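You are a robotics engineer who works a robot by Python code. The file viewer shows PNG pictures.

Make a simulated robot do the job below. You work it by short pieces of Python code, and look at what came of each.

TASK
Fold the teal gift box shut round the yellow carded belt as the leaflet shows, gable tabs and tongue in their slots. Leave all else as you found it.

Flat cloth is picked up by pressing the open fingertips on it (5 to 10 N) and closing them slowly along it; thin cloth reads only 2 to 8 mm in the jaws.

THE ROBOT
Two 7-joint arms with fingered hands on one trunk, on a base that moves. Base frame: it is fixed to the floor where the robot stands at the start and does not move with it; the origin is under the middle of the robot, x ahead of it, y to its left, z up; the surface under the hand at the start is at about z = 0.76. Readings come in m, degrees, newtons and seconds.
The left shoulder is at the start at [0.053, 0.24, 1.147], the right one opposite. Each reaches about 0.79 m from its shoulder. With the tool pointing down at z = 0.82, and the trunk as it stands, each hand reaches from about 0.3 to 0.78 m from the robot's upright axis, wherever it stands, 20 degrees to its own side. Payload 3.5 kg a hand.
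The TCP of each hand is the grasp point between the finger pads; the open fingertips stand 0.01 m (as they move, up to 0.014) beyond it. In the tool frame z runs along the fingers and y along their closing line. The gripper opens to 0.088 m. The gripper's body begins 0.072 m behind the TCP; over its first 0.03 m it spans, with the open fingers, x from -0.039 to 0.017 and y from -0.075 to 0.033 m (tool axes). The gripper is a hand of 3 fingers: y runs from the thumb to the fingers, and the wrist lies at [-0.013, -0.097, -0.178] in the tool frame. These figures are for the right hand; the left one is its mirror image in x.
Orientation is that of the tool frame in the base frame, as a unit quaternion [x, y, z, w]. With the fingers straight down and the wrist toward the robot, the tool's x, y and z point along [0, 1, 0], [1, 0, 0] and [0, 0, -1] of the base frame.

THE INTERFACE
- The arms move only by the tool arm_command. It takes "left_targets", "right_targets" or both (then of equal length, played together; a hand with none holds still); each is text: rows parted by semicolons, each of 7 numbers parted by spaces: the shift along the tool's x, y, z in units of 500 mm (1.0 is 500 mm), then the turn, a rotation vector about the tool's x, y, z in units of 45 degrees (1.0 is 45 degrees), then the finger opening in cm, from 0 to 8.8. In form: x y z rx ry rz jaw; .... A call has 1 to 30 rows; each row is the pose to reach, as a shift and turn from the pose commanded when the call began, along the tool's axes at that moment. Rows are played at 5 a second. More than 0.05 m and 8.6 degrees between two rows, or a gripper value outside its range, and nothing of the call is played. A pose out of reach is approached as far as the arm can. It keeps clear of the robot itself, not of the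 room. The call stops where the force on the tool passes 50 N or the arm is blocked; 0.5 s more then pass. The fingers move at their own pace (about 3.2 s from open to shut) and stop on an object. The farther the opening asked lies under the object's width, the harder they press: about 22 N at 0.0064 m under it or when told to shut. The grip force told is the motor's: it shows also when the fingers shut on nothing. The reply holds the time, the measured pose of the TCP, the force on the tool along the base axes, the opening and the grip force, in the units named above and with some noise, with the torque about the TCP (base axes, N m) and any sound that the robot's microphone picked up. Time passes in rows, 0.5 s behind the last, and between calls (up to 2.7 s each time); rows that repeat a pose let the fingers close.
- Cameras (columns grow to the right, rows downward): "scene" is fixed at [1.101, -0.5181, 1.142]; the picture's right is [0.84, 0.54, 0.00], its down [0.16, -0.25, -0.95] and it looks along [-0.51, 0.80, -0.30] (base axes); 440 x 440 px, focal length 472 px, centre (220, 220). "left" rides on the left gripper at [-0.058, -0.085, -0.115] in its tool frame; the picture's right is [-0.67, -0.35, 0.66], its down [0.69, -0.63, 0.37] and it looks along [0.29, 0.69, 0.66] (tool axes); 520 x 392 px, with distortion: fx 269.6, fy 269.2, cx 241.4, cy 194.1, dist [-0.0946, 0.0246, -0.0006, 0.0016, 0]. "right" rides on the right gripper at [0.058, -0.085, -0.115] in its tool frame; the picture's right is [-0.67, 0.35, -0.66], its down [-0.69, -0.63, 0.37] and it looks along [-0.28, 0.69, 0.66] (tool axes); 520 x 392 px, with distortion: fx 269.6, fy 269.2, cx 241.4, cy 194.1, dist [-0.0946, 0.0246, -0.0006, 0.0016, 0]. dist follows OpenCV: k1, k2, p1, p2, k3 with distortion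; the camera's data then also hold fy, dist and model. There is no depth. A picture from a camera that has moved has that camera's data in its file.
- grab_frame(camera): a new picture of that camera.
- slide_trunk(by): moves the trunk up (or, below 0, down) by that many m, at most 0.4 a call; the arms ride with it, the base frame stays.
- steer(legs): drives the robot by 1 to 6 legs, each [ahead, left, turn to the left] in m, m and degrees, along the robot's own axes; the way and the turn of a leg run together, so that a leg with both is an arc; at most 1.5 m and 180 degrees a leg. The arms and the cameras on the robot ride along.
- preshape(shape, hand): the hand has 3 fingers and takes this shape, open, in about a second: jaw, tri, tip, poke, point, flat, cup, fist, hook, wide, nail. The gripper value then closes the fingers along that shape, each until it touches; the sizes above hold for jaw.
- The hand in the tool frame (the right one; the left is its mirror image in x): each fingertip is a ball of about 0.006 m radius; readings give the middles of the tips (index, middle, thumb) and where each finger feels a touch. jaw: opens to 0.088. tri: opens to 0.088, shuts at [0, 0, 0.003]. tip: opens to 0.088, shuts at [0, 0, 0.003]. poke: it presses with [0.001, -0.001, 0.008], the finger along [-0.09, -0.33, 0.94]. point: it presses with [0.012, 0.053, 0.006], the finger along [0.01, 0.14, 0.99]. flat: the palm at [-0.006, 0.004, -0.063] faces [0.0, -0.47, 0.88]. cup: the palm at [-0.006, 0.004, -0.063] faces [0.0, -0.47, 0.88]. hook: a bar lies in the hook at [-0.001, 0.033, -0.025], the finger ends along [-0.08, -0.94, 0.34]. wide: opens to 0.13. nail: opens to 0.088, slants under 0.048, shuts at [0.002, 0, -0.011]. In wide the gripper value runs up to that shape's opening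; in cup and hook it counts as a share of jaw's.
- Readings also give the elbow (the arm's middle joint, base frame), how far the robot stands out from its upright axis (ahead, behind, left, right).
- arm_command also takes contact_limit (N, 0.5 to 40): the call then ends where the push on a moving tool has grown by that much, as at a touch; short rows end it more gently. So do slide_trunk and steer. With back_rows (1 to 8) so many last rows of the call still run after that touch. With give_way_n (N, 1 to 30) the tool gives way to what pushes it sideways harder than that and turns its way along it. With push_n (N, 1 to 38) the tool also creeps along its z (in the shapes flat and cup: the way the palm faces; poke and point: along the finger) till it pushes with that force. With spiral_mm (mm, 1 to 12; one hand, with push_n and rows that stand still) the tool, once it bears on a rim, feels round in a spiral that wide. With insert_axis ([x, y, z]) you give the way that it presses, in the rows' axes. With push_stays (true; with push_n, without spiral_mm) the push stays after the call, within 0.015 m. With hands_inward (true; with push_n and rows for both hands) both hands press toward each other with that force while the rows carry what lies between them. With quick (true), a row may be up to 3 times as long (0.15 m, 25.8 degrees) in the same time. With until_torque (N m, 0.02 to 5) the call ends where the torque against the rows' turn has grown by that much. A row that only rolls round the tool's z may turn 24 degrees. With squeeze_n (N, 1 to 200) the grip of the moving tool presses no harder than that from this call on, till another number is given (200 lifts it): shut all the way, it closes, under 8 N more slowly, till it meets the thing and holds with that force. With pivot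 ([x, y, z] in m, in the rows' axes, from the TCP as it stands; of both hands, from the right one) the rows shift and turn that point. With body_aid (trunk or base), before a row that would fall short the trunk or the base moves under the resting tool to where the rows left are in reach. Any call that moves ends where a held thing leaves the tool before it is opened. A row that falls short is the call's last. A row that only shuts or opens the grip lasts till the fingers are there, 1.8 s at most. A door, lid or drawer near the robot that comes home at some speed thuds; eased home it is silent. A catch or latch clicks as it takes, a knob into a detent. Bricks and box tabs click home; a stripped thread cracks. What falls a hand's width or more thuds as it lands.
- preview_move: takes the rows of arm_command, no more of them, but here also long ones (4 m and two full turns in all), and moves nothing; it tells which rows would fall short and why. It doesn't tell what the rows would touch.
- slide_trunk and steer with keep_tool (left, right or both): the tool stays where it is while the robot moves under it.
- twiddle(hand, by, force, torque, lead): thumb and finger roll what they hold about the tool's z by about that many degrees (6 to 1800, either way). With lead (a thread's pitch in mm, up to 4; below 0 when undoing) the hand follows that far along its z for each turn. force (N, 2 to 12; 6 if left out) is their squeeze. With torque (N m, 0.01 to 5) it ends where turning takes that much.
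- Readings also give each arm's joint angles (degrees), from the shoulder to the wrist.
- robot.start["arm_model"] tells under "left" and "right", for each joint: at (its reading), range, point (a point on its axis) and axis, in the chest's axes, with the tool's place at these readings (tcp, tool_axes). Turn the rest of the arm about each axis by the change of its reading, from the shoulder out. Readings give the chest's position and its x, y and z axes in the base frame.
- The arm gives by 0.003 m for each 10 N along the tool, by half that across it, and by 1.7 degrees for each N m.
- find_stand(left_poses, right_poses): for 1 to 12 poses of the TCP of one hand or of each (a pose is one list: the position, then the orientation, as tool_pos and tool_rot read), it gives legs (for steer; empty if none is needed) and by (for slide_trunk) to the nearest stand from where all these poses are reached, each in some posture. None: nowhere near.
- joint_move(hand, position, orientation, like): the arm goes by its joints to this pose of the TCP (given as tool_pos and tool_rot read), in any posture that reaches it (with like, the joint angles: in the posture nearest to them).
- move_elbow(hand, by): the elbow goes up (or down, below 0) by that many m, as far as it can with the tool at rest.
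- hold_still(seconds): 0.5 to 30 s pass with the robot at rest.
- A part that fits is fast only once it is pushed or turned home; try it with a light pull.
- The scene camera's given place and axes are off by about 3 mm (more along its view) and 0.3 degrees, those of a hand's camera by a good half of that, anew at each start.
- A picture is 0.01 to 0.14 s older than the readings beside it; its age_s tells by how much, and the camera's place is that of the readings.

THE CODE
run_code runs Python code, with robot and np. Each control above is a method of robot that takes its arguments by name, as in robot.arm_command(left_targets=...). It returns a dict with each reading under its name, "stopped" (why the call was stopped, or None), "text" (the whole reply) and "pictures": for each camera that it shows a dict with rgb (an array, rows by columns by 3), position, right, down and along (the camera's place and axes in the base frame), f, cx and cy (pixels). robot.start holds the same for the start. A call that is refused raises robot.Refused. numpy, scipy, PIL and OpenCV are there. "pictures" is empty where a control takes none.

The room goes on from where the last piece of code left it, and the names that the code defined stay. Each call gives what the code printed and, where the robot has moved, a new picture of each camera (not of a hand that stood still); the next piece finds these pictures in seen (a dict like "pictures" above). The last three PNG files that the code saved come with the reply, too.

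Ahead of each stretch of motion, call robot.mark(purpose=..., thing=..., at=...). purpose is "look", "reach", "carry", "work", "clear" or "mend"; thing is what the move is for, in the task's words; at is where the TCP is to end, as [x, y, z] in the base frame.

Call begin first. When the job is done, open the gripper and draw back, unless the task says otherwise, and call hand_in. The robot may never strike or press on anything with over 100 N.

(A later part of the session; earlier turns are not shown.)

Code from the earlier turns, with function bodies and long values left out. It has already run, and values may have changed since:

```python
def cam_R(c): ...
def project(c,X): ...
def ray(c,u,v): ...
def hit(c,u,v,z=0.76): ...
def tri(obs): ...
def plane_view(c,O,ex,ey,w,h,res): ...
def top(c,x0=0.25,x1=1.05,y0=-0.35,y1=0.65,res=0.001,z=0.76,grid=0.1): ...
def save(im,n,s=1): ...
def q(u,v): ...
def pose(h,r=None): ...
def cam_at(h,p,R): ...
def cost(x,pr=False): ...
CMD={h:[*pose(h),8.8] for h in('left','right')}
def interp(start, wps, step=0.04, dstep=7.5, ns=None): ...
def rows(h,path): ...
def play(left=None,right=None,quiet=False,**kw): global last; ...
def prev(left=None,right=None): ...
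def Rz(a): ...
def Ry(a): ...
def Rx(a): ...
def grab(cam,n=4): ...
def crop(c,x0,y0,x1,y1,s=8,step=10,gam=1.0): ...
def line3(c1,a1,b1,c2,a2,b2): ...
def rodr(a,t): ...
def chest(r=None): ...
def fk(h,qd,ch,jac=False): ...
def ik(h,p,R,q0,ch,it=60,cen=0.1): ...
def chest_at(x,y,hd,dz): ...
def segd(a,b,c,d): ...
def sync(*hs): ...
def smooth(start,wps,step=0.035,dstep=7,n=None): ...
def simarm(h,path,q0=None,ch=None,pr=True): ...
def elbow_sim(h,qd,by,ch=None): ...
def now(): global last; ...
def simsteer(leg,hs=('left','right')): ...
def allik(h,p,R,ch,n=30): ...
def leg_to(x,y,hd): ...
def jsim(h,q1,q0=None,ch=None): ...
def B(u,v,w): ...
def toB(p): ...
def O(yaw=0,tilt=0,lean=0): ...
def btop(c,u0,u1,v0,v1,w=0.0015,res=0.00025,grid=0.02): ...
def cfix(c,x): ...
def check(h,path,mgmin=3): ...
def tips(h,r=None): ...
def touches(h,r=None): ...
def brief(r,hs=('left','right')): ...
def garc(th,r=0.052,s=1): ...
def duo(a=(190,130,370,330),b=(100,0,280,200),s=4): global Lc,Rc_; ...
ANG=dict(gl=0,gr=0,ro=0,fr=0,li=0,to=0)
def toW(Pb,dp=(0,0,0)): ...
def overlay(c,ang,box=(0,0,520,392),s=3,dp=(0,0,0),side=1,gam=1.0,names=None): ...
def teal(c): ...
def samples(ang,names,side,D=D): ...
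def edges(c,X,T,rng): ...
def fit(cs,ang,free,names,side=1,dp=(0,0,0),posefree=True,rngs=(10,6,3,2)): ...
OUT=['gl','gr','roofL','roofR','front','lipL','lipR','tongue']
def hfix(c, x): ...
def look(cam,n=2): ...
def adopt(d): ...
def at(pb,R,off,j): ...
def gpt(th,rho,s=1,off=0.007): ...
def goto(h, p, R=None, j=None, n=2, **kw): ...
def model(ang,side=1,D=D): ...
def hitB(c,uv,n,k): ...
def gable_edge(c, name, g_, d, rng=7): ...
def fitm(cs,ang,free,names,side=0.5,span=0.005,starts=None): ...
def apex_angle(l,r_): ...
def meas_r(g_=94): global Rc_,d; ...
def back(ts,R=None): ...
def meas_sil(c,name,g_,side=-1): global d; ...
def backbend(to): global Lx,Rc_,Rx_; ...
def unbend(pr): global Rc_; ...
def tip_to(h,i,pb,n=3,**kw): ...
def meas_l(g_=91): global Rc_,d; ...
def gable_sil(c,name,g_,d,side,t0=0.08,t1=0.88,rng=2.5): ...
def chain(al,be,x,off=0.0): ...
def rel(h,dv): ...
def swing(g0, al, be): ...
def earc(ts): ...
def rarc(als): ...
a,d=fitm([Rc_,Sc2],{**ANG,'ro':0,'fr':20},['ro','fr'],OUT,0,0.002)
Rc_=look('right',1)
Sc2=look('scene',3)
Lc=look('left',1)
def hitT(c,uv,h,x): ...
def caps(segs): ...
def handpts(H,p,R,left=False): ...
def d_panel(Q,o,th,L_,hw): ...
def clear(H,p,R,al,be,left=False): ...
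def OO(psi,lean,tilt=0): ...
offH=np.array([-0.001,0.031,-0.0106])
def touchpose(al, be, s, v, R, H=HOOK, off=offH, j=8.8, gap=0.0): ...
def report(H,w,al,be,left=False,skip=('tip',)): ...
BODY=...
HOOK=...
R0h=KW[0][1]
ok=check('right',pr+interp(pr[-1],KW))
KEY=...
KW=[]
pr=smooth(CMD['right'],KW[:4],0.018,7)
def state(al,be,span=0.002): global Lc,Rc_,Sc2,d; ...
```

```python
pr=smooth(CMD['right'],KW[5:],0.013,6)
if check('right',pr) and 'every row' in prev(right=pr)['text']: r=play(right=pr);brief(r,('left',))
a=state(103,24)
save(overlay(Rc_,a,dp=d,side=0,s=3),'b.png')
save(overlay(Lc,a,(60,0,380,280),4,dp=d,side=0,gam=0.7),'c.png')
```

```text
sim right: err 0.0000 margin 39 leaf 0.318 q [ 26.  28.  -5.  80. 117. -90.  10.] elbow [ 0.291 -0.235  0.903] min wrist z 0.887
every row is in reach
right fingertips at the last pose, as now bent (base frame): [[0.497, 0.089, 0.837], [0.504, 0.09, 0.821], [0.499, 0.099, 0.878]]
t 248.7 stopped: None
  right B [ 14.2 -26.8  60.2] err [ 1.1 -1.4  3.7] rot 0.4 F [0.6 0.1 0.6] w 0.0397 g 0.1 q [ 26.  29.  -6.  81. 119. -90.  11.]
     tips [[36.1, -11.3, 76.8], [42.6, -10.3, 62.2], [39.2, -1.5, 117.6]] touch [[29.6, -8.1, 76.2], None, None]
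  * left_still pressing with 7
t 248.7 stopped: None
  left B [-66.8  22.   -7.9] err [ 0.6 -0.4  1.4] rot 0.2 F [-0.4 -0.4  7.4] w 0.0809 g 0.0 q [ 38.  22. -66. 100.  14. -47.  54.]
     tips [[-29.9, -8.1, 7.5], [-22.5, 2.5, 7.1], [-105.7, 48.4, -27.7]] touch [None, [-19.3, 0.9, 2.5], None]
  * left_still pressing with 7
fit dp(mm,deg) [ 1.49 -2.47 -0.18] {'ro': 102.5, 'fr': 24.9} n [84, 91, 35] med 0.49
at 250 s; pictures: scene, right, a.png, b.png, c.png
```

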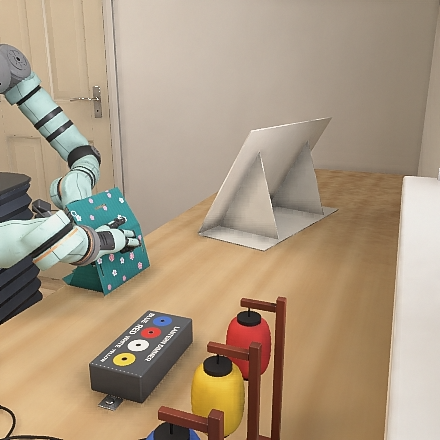

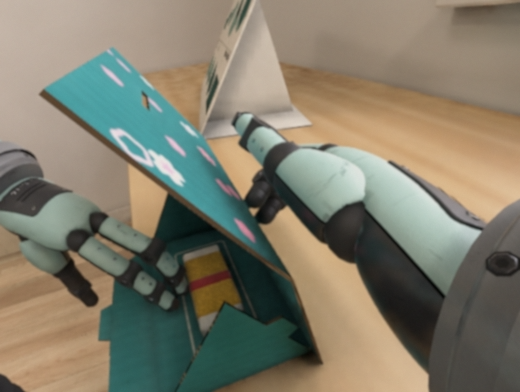

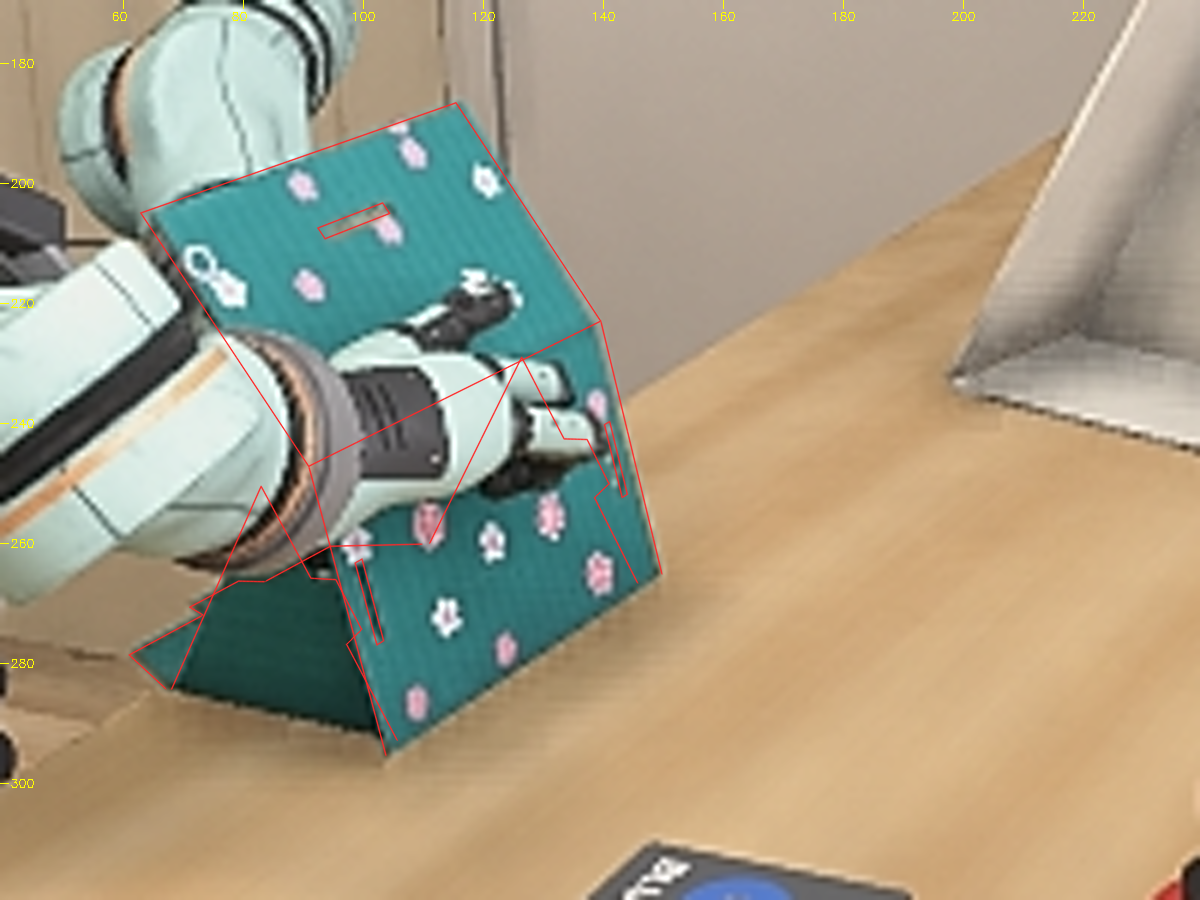

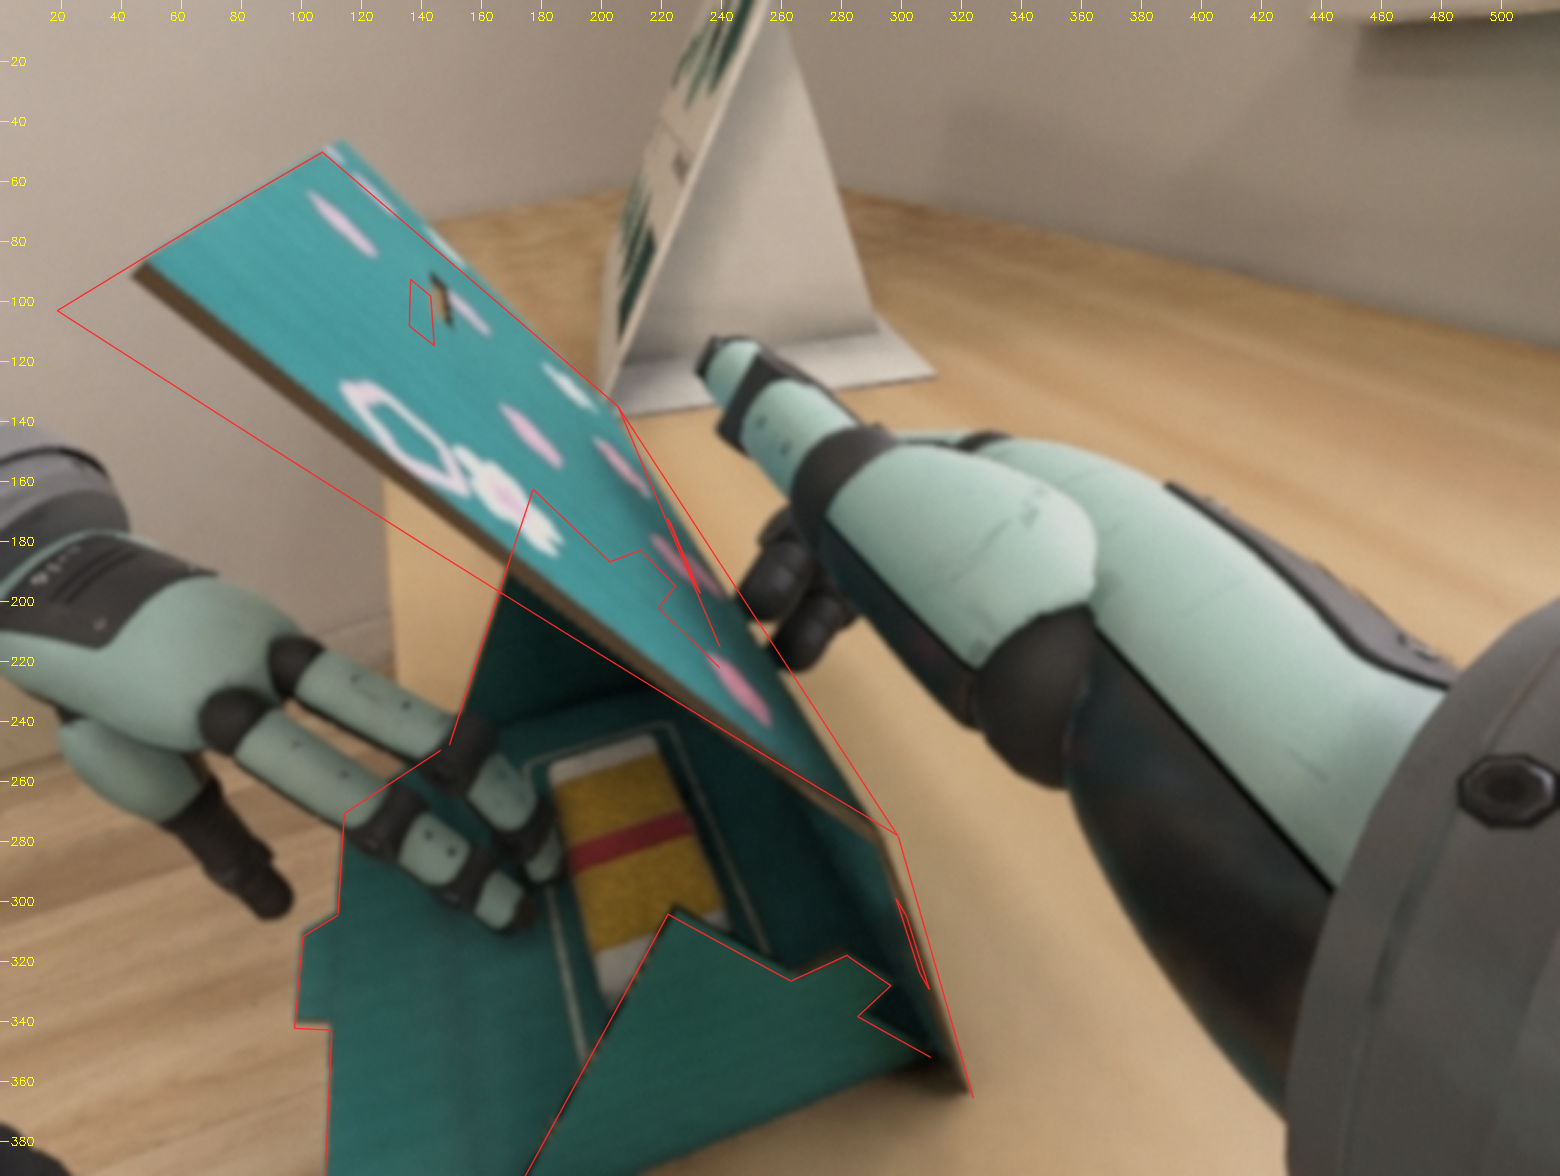

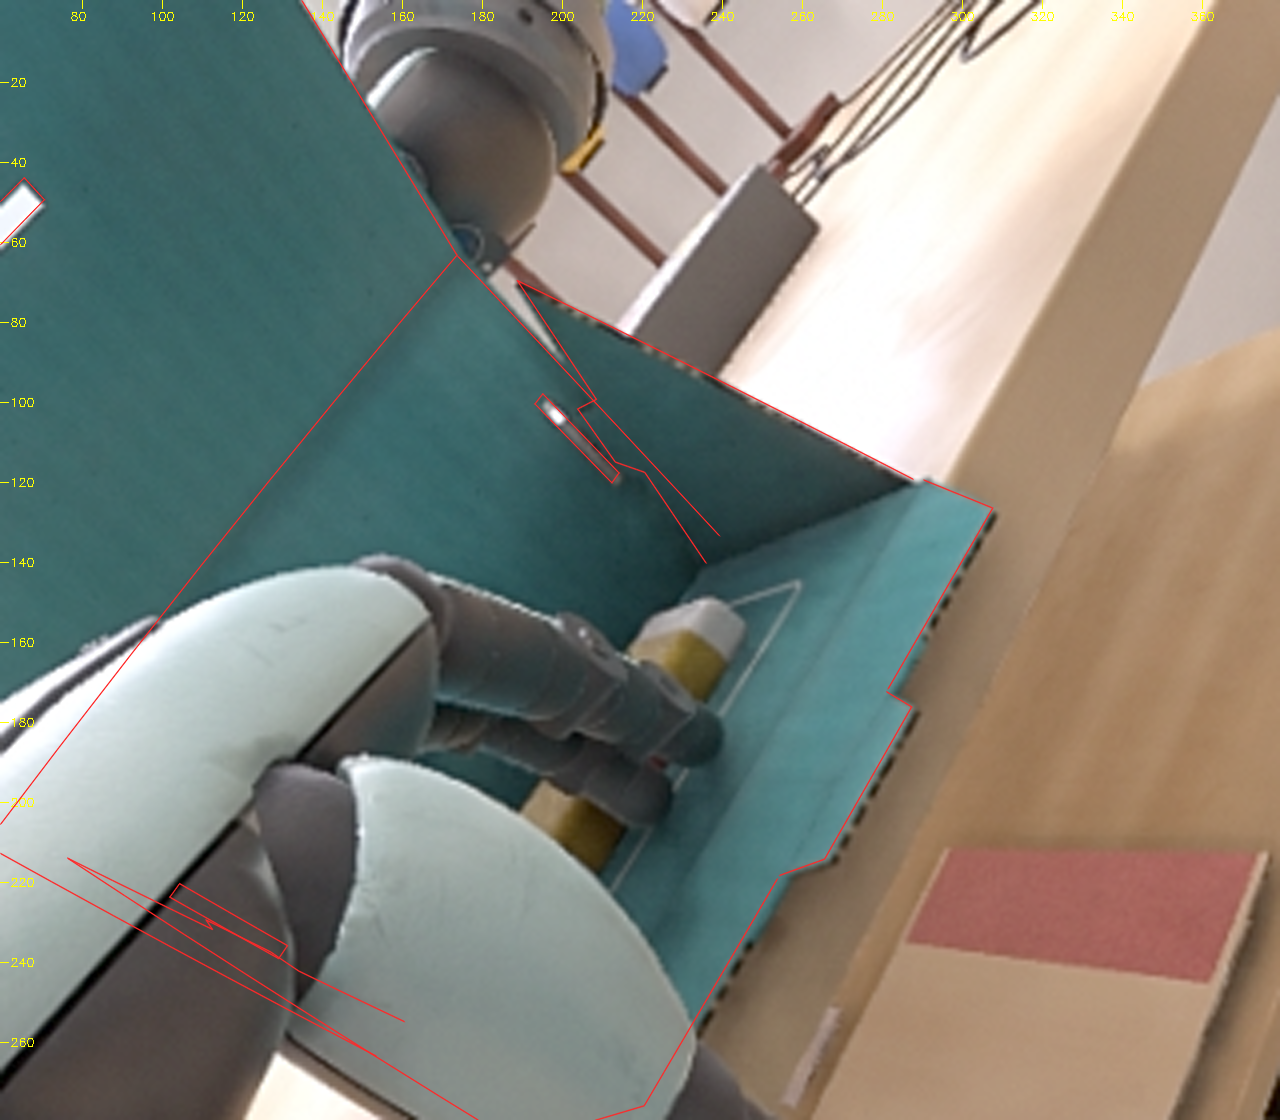

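```python
import inspect
a=state(103,22)
save(overlay(Rc_,a,s=2,dp=d,side=0),'b.png');save(overlay(Lc,a,s=2,dp=d,side=0),'c.png')
print(BODY if len(str(BODY))<2000 else '')
```

```text
fit dp(mm,deg) [ 1.38 -2.92 -0.29] {'ro': 102.6, 'fr': 25.1} n [90, 90, 36] med 0.48
[('palm', (-0.012, -0.04, -0.112), (-0.012, 0.022, -0.07), 0.02, 0.012), ('palm', (-0.005, -0.04, -0.112), (0.007, 0.022, -0.074), 0.02, 0.012), ('ring', (-0.013, -0.075, -0.15), (-0.013, -0.1, -0.181), 0.041, 0.043), ('cam', (0.062, -0.095, -0.125), (0.063, -0.099, -0.128), 0.024, 0.024)]
at 253 s; pictures: a.png, b.png, c.png
```

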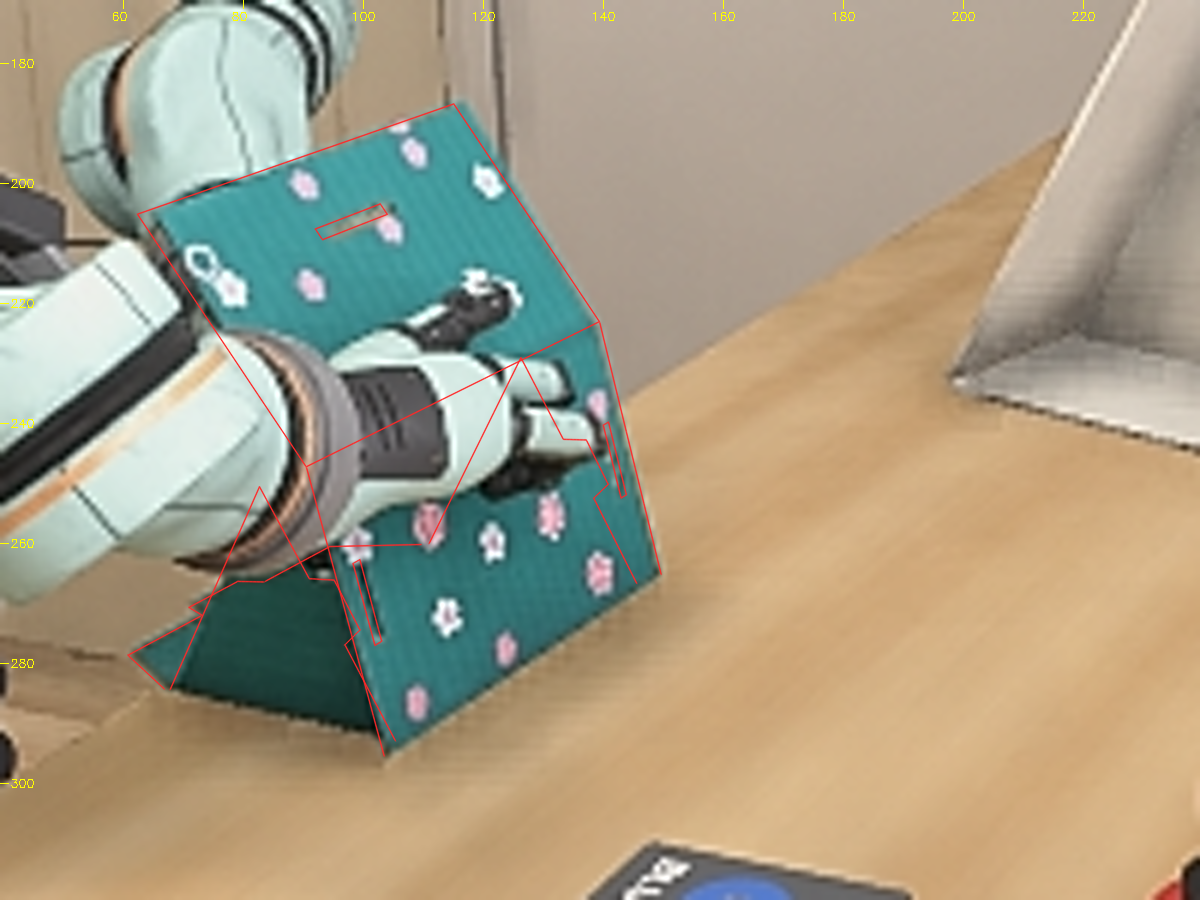

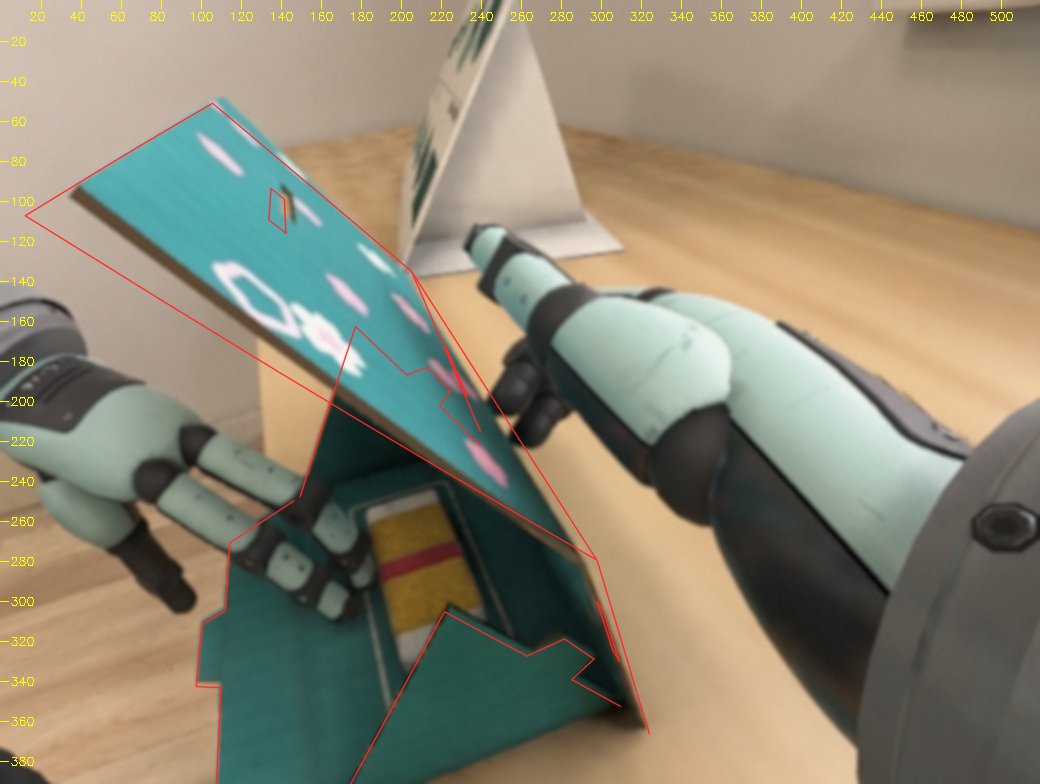

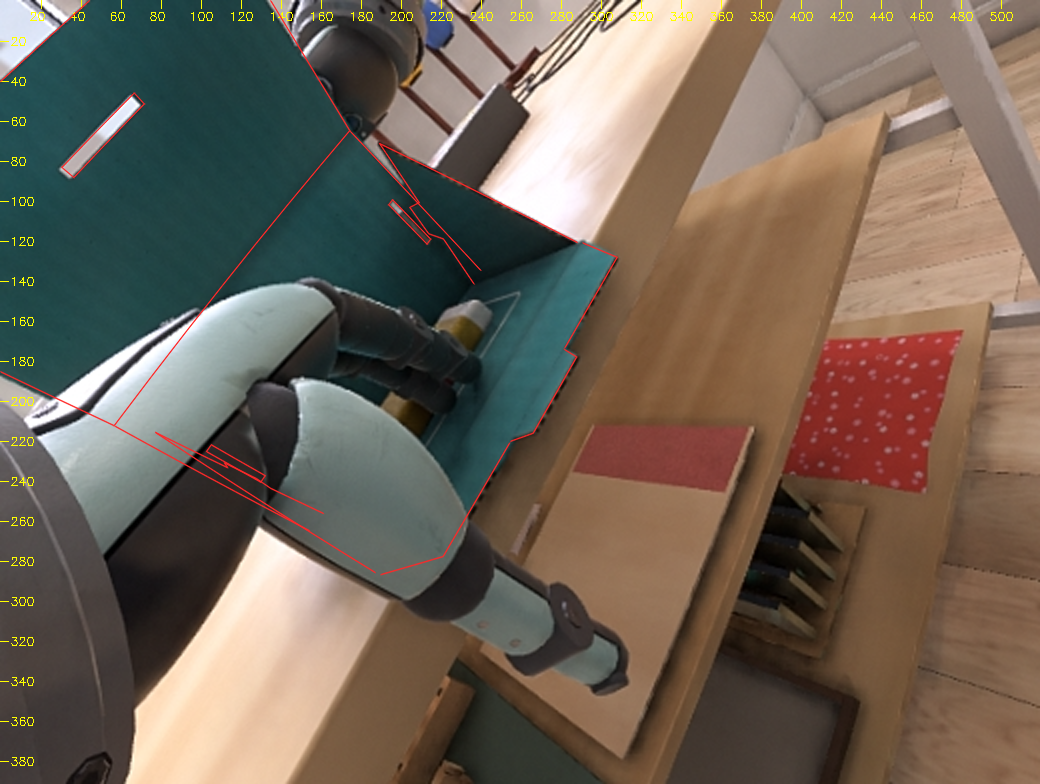

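```python
print('now');report(HOOK,(pose('right')[0],pose('right')[1],8.8),103,25)
for ori in [(50,52,6),(50,52,14),(48,50,20),(45,50,15),(55,45,15)]:
    print(ori)
    for al,s in((108,0.068),(114,0.062),(120,0.06)):
        w=touchpose(al,22,s,-0.005,OO(*ori));report(HOOK,w,al,22)
    check('right',interp(CMD['right'],[w]))
# left hand against the front panel
JAW=caps(BODY+[('fing',(0.005,0.022,-0.074),(0.005,0.055,-0.03),0.011,0.009),('tip',(0.005,0.055,-0.03),(0.005,0.049,0.002),0.009,0.006),('fing',(-0.012,0.022,-0.074),(-0.011,0.055,-0.03),0.011,0.009),('tip',(-0.011,0.055,-0.03),(-0.009,0.05,0.003),0.009,0.006),('thumb',(0.0,-0.03,-0.1),(0,-0.045,-0.04),0.016,0.01),('ttip',(0,-0.045,-0.04),(0,-0.05,0.001),0.01,0.006)])
for al,be in((103,25),(112,25),(120,25),(120,30)): report(JAW,(pose('left')[0],pose('left')[1],8.8),al,be,left=True)
```

```text
now
al 103 be 25 [ 14. -27.  60.]  panel 11(idx) gable 44(thumb) table 55(tip) dimmer 115(ring)
(50, 52, 6)
al 108 be 22 [  7. -22.  60.]  panel 11(idx) gable 37(thumb) table 54(tip) dimmer 122(ring)
al 114 be 22 [  2. -22.  52.]  panel 11(idx) gable 29(thumb) table 47(tip) dimmer 123(ring)
al 120 be 22 [ -3. -22.  48.]  panel 12(mid) gable 23(thumb) table 43(tip) dimmer 125(ring)
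  sim right: err 0.0000 margin 48 leaf 0.319 q [ 23.  27.  -6.  83. 116. -88.  10.] elbow [ 0.279 -0.241  0.897] min wrist z 0.897
(50, 52, 14)
al 108 be 22 [  9. -21.  56.]  panel 10(thumb) gable 31(thumb) table 55(tip) dimmer 118(ring)
al 114 be 22 [  3. -21.  48.]  panel 10(thumb) gable 23(thumb) table 47(tip) dimmer 119(ring)
al 120 be 22 [ -3. -21.  44.]  panel 12(thumb) gable 15(thumb) table 43(tip) dimmer 123(ring)
  sim right: err 0.0000 margin 45 leaf 0.318 q [ 21.  24.  -3.  81. 119. -87.  -1.] elbow [ 0.265 -0.233  0.887] min wrist z 0.877
(48, 50, 20)
al 108 be 22 [ 10. -19.  53.]  panel 2(thumb) gable 24(thumb) table 56(tip) dimmer 124(ring)
al 114 be 22 [  5. -19.  45.]  panel 3(thumb) gable 16(thumb) table 48(tip) dimmer 126(ring)
al 120 be 22 [ -1. -19.  41.]  panel 4(thumb) gable 9(thumb) table 44(tip) dimmer 130(ring)
  sim right: err 0.0000 margin 44 leaf 0.315 q [ 19.  21.   0.  82. 117. -85.  -8.] elbow [ 0.247 -0.228  0.877] min wrist z 0.866
(45, 50, 15)
al 108 be 22 [  8. -19.  55.]  panel 4(thumb) gable 25(thumb) table 55(tip) dimmer 134(ring)
al 114 be 22 [  3. -19.  48.]  panel 4(thumb) gable 17(thumb) table 48(tip) dimmer 136(ring)
al 120 be 22 [ -3. -19.  43.]  panel 6(thumb) gable 10(thumb) table 43(tip) dimmer 140(ring)
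  sim right: err 0.0000 margin 45 leaf 0.315 q [ 17.  22.  -1.  87. 112. -81.  -0.] elbow [ 0.244 -0.237  0.878] min wrist z 0.879
(55, 45, 15)
al 108 be 22 [ 12. -23.  54.]  panel 10(idx) gable 33(thumb) table 56(tip) dimmer 119(ring)
al 114 be 22 [  7. -23.  47.]  panel 11(idx) gable 24(thumb) table 48(tip) dimmer 120(ring)
al 120 be 22 [  1. -23.  43.]  panel 11(idx) gable 17(thumb) table 44(tip) dimmer 123(ring)
  sim right: err 0.0000 margin 47 leaf 0.318 q [ 22.  25.  -4.  82. 116. -89.  -3.] elbow [ 0.272 -0.234  0.891] min wrist z 0.891
al 103 be 25 [-67.  22.  -8.]  panel 54(fing) gable 38(ttip) table 1(tip) dimmer 247(tip)
al 112 be 25 [-67.  22.  -8.]  panel 44(fing) gable 38(ttip) table 1(tip) dimmer 247(tip)
al 120 be 25 [-67.  22.  -8.]  panel 35(fing) gable 38(ttip) table 1(tip) dimmer 247(tip)
al 120 be 30 [-67.  22.  -8.]  panel 31(fing) gable 38(ttip) table 1(tip) dimmer 247(tip)
at 253 s; pictures: none, as the robot has not moved
```

```python
Rr=OO(51,51,12)
w1=touchpose(109,22,0.068,-0.005,OO(50.5,51.5,9));w2=touchpose(119,22,0.06,-0.004,Rr)
path=interp(CMD['right'],[w1,w2],ns=[3,7]);check('right',path)
robot.mark(purpose='work',thing='back roof panel of the teal gift box',at=w2[0].tolist())
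r=play(right=path,contact_limit=3)
brief(r,['left'])
a=state(117,22)
save(overlay(Rc_,a,s=2,dp=d,side=0),'b.png');save(overlay(Lc,a,s=2,dp=d,side=0),'c.png')
```

```text
sim right: err 0.0000 margin 46 leaf 0.316 q [ 22.  25.  -4.  81. 118. -88.   2.] elbow [ 0.271 -0.234  0.89 ] min wrist z 0.885
t 256.0 stopped: None
  right B [  0.7 -20.4  49. ] err [2.2 0.7 3.9] rot 0.3 F [-0.2 -0.2 -0.7] w 0.0397 g 0.0 q [ 22.  25.  -3.  82. 118. -89.   3.]
     tips [[22.0, -5.8, 67.5], [28.5, -3.7, 54.5], [20.6, 1.1, 109.9]] touch [[14.2, -3.8, 65.2], None, None]
  * left_still pressing with 7
t 256.0 stopped: None
  left B [-66.7  22.4  -7.7] err [0.7 0.  1.6] rot 0.2 F [-0.8  1.6  7.4] w 0.0808 g 0.1 q [ 38.  22. -66. 100.  14. -47.  54.]
     tips [[-29.7, -7.7, 7.7], [-21.4, 2.1, 6.9], [-105.5, 48.7, -27.5]] touch [None, [-18.6, 1.1, 1.9], None]
  * left_still pressing with 7
fit dp(mm,deg) [ 0.45 -2.67 -0.55] {'ro': 116.3, 'fr': 20.6} n [102, 80, 25] med 0.48
at 257 s; pictures: scene, right, a.png, b.png, c.png
```

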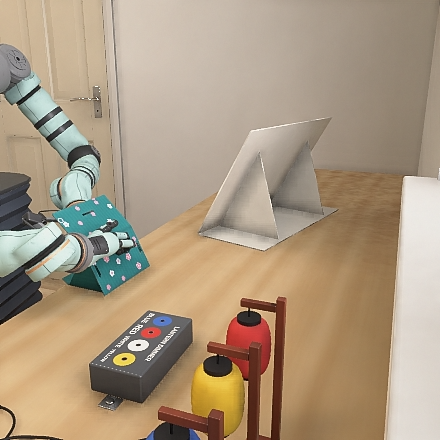

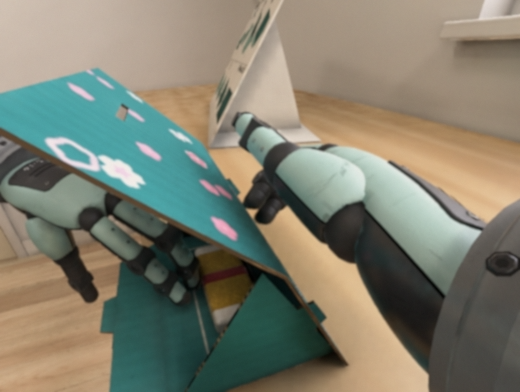

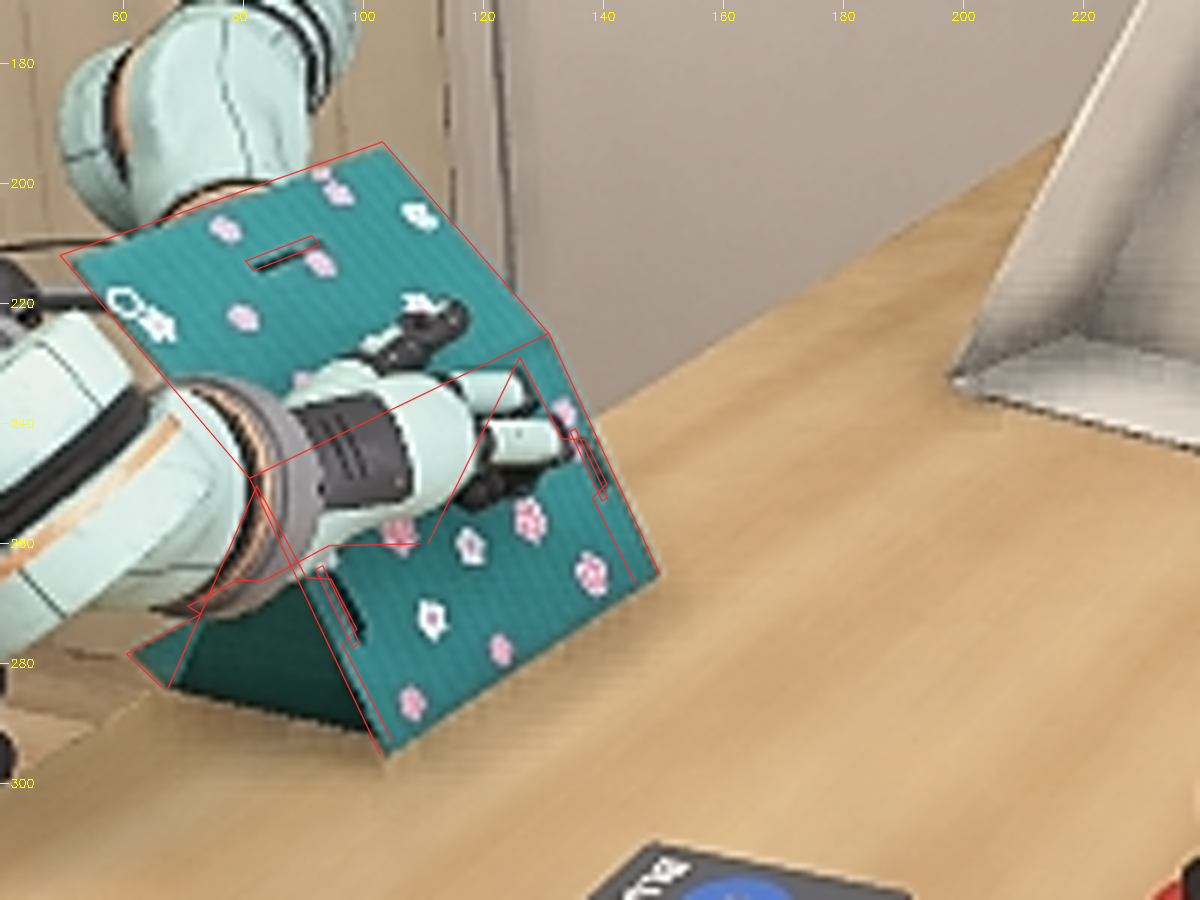

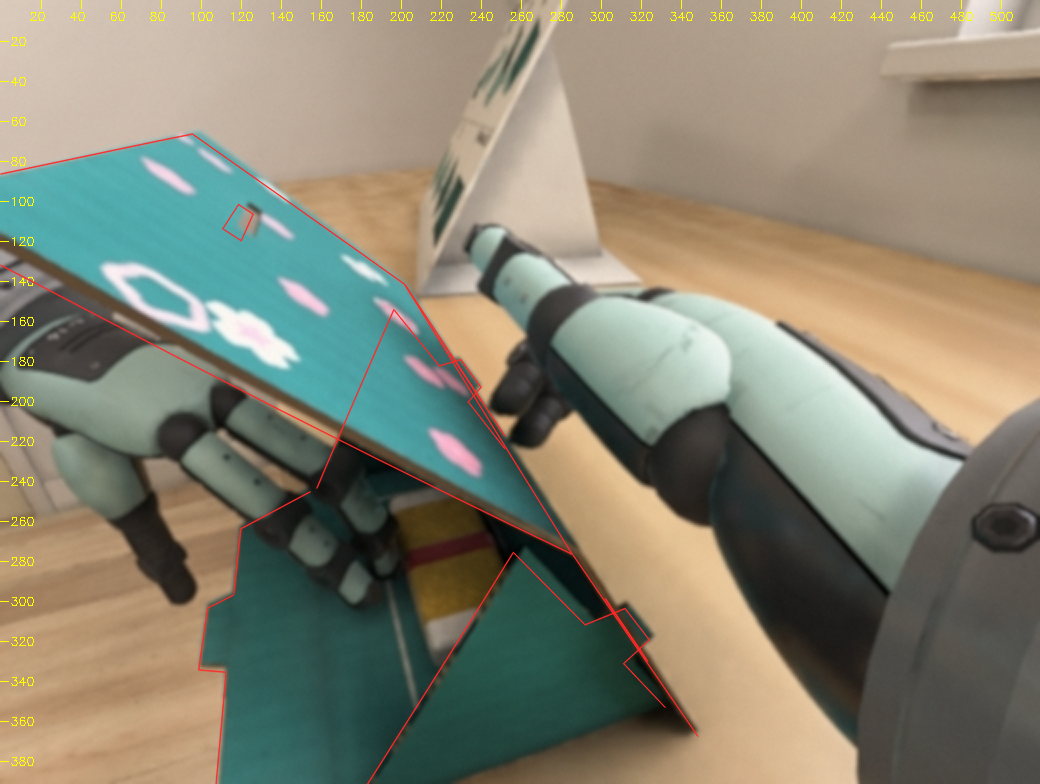

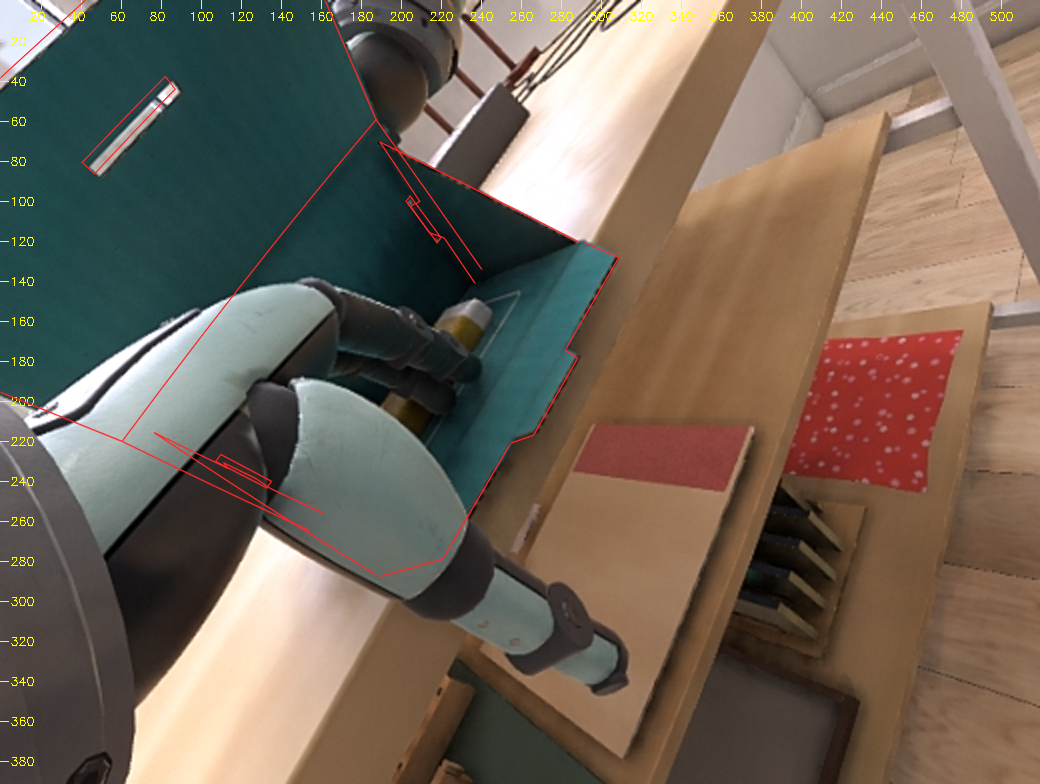

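```python
nrm=np.array([-0.866,0,-0.5])
p=rel('right',nrm*0.008)
robot.mark(purpose='work',thing='back roof panel onto the gable tabs',at=p.tolist())
r=play(right=interp(CMD['right'],[(p,Rr,8.8)],ns=[8]),contact_limit=5)
print(r['text'])
a=state(120,22)
save(overlay(Rc_,a,s=2,dp=d,side=0),'b.png');save(overlay(Lc,a,s=2,dp=d,side=0),'c.png')
```

```text
t 260.1 stopped: stopped in row 8 (right hand): the force on the tool changed by as much as was asked; the commanded pose now lies on the row's line, as far along as the tool got
  right B [ -3.6 -23.5  46.7] err [ 4.9 -2.5  5.6] rot 0.4 F [2.6 0.1 0.7] w 0.04 g 0.0 q [ 21.  25.  -3.  83. 118. -89.   3.]
     tips [[17.0, -8.3, 66.5], [25.0, -7.7, 52.0], [16.3, -1.9, 107.5]] touch [[9.0, -6.9, 63.8], [17.9, -4.9, 50.6], None]
  * left_still pressing with 7
  * heard click, click
clock: 260.1
left_tool_pos: [0.3897, 0.1059, 0.7522]
left_tool_rot: [0.835, 0.52, 0.095, 0.152]
left_wrist_force: [0.5, -0.4, 7.5]
left_still pressing with: 7
left_moment: [-0.09, -0.35, -0.01]
left_gripper_width: 0.0853
left_gripper_force: 0.2
left_shape: jaw
left_fingertips: [[-0.0041, 0.0499, 0.0023], [0.009, 0.0505, 0.0026], [-0.0001, -0.0509, 0.002]]
left_touch: [-, [0.0084, 0.0522, 0.0093], -]
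left_joint angles: [38.4, 21.9, -66.4, 100.0, 13.7, -47.1, 54.3]
left_elbow: [0.0656, 0.4004, 0.9103]
right_tool_pos: [0.4585, 0.0698, 0.8067]
right_tool_rot: [0.195, 0.877, 0.203, -0.39]
right_wrist_force: [2.6, 0.5, 0.7]
right_moment: [0.01, 0.01, -0.02]
right_gripper_width: 0.04
right_gripper_force: 0.0
right_shape: hook
right_fingertips: [[0.0071, 0.0283, -0.0141], [-0.0085, 0.0307, -0.009], [0.0405, 0.0411, -0.0351]]
right_touch: [[0.0101, 0.0239, -0.0074], [-0.0047, 0.0282, -0.0028], -]
right_joint angles: [21.4, 25.2, -3.2, 82.6, 117.9, -88.9, 2.7]
right_elbow: [0.2684, -0.2343, 0.8899]
right joints allow a turn about the tool's z of: [160.0, -60.0]
trunk travel left (down, up): [-0.23, 0.224]
robot x, y, heading: [-0.0218, 0.0301, 23.6]
stands out: [0.53, 0.265, 0.365, 0.423]
chest position: [-0.009, 0.0325, 1.1537]
chest axes: [[0.9079, 0.3966, -0.1357], [-0.4002, 0.9164, 0.0006], [0.1246, 0.0538, 0.9908]]
heard: click, click
stopped in row 8 (right hand): the force on the tool changed by as much as was asked; the commanded pose now lies on the row's line, as far along as the tool got
fit dp(mm,deg) [ 0.82 -2.45 -0.75] {'ro': 121.1, 'fr': 20.6} n [111, 85, 27] med 0.37
at 260 s; pictures: scene, right, left, a.png, b.png, c.png
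```

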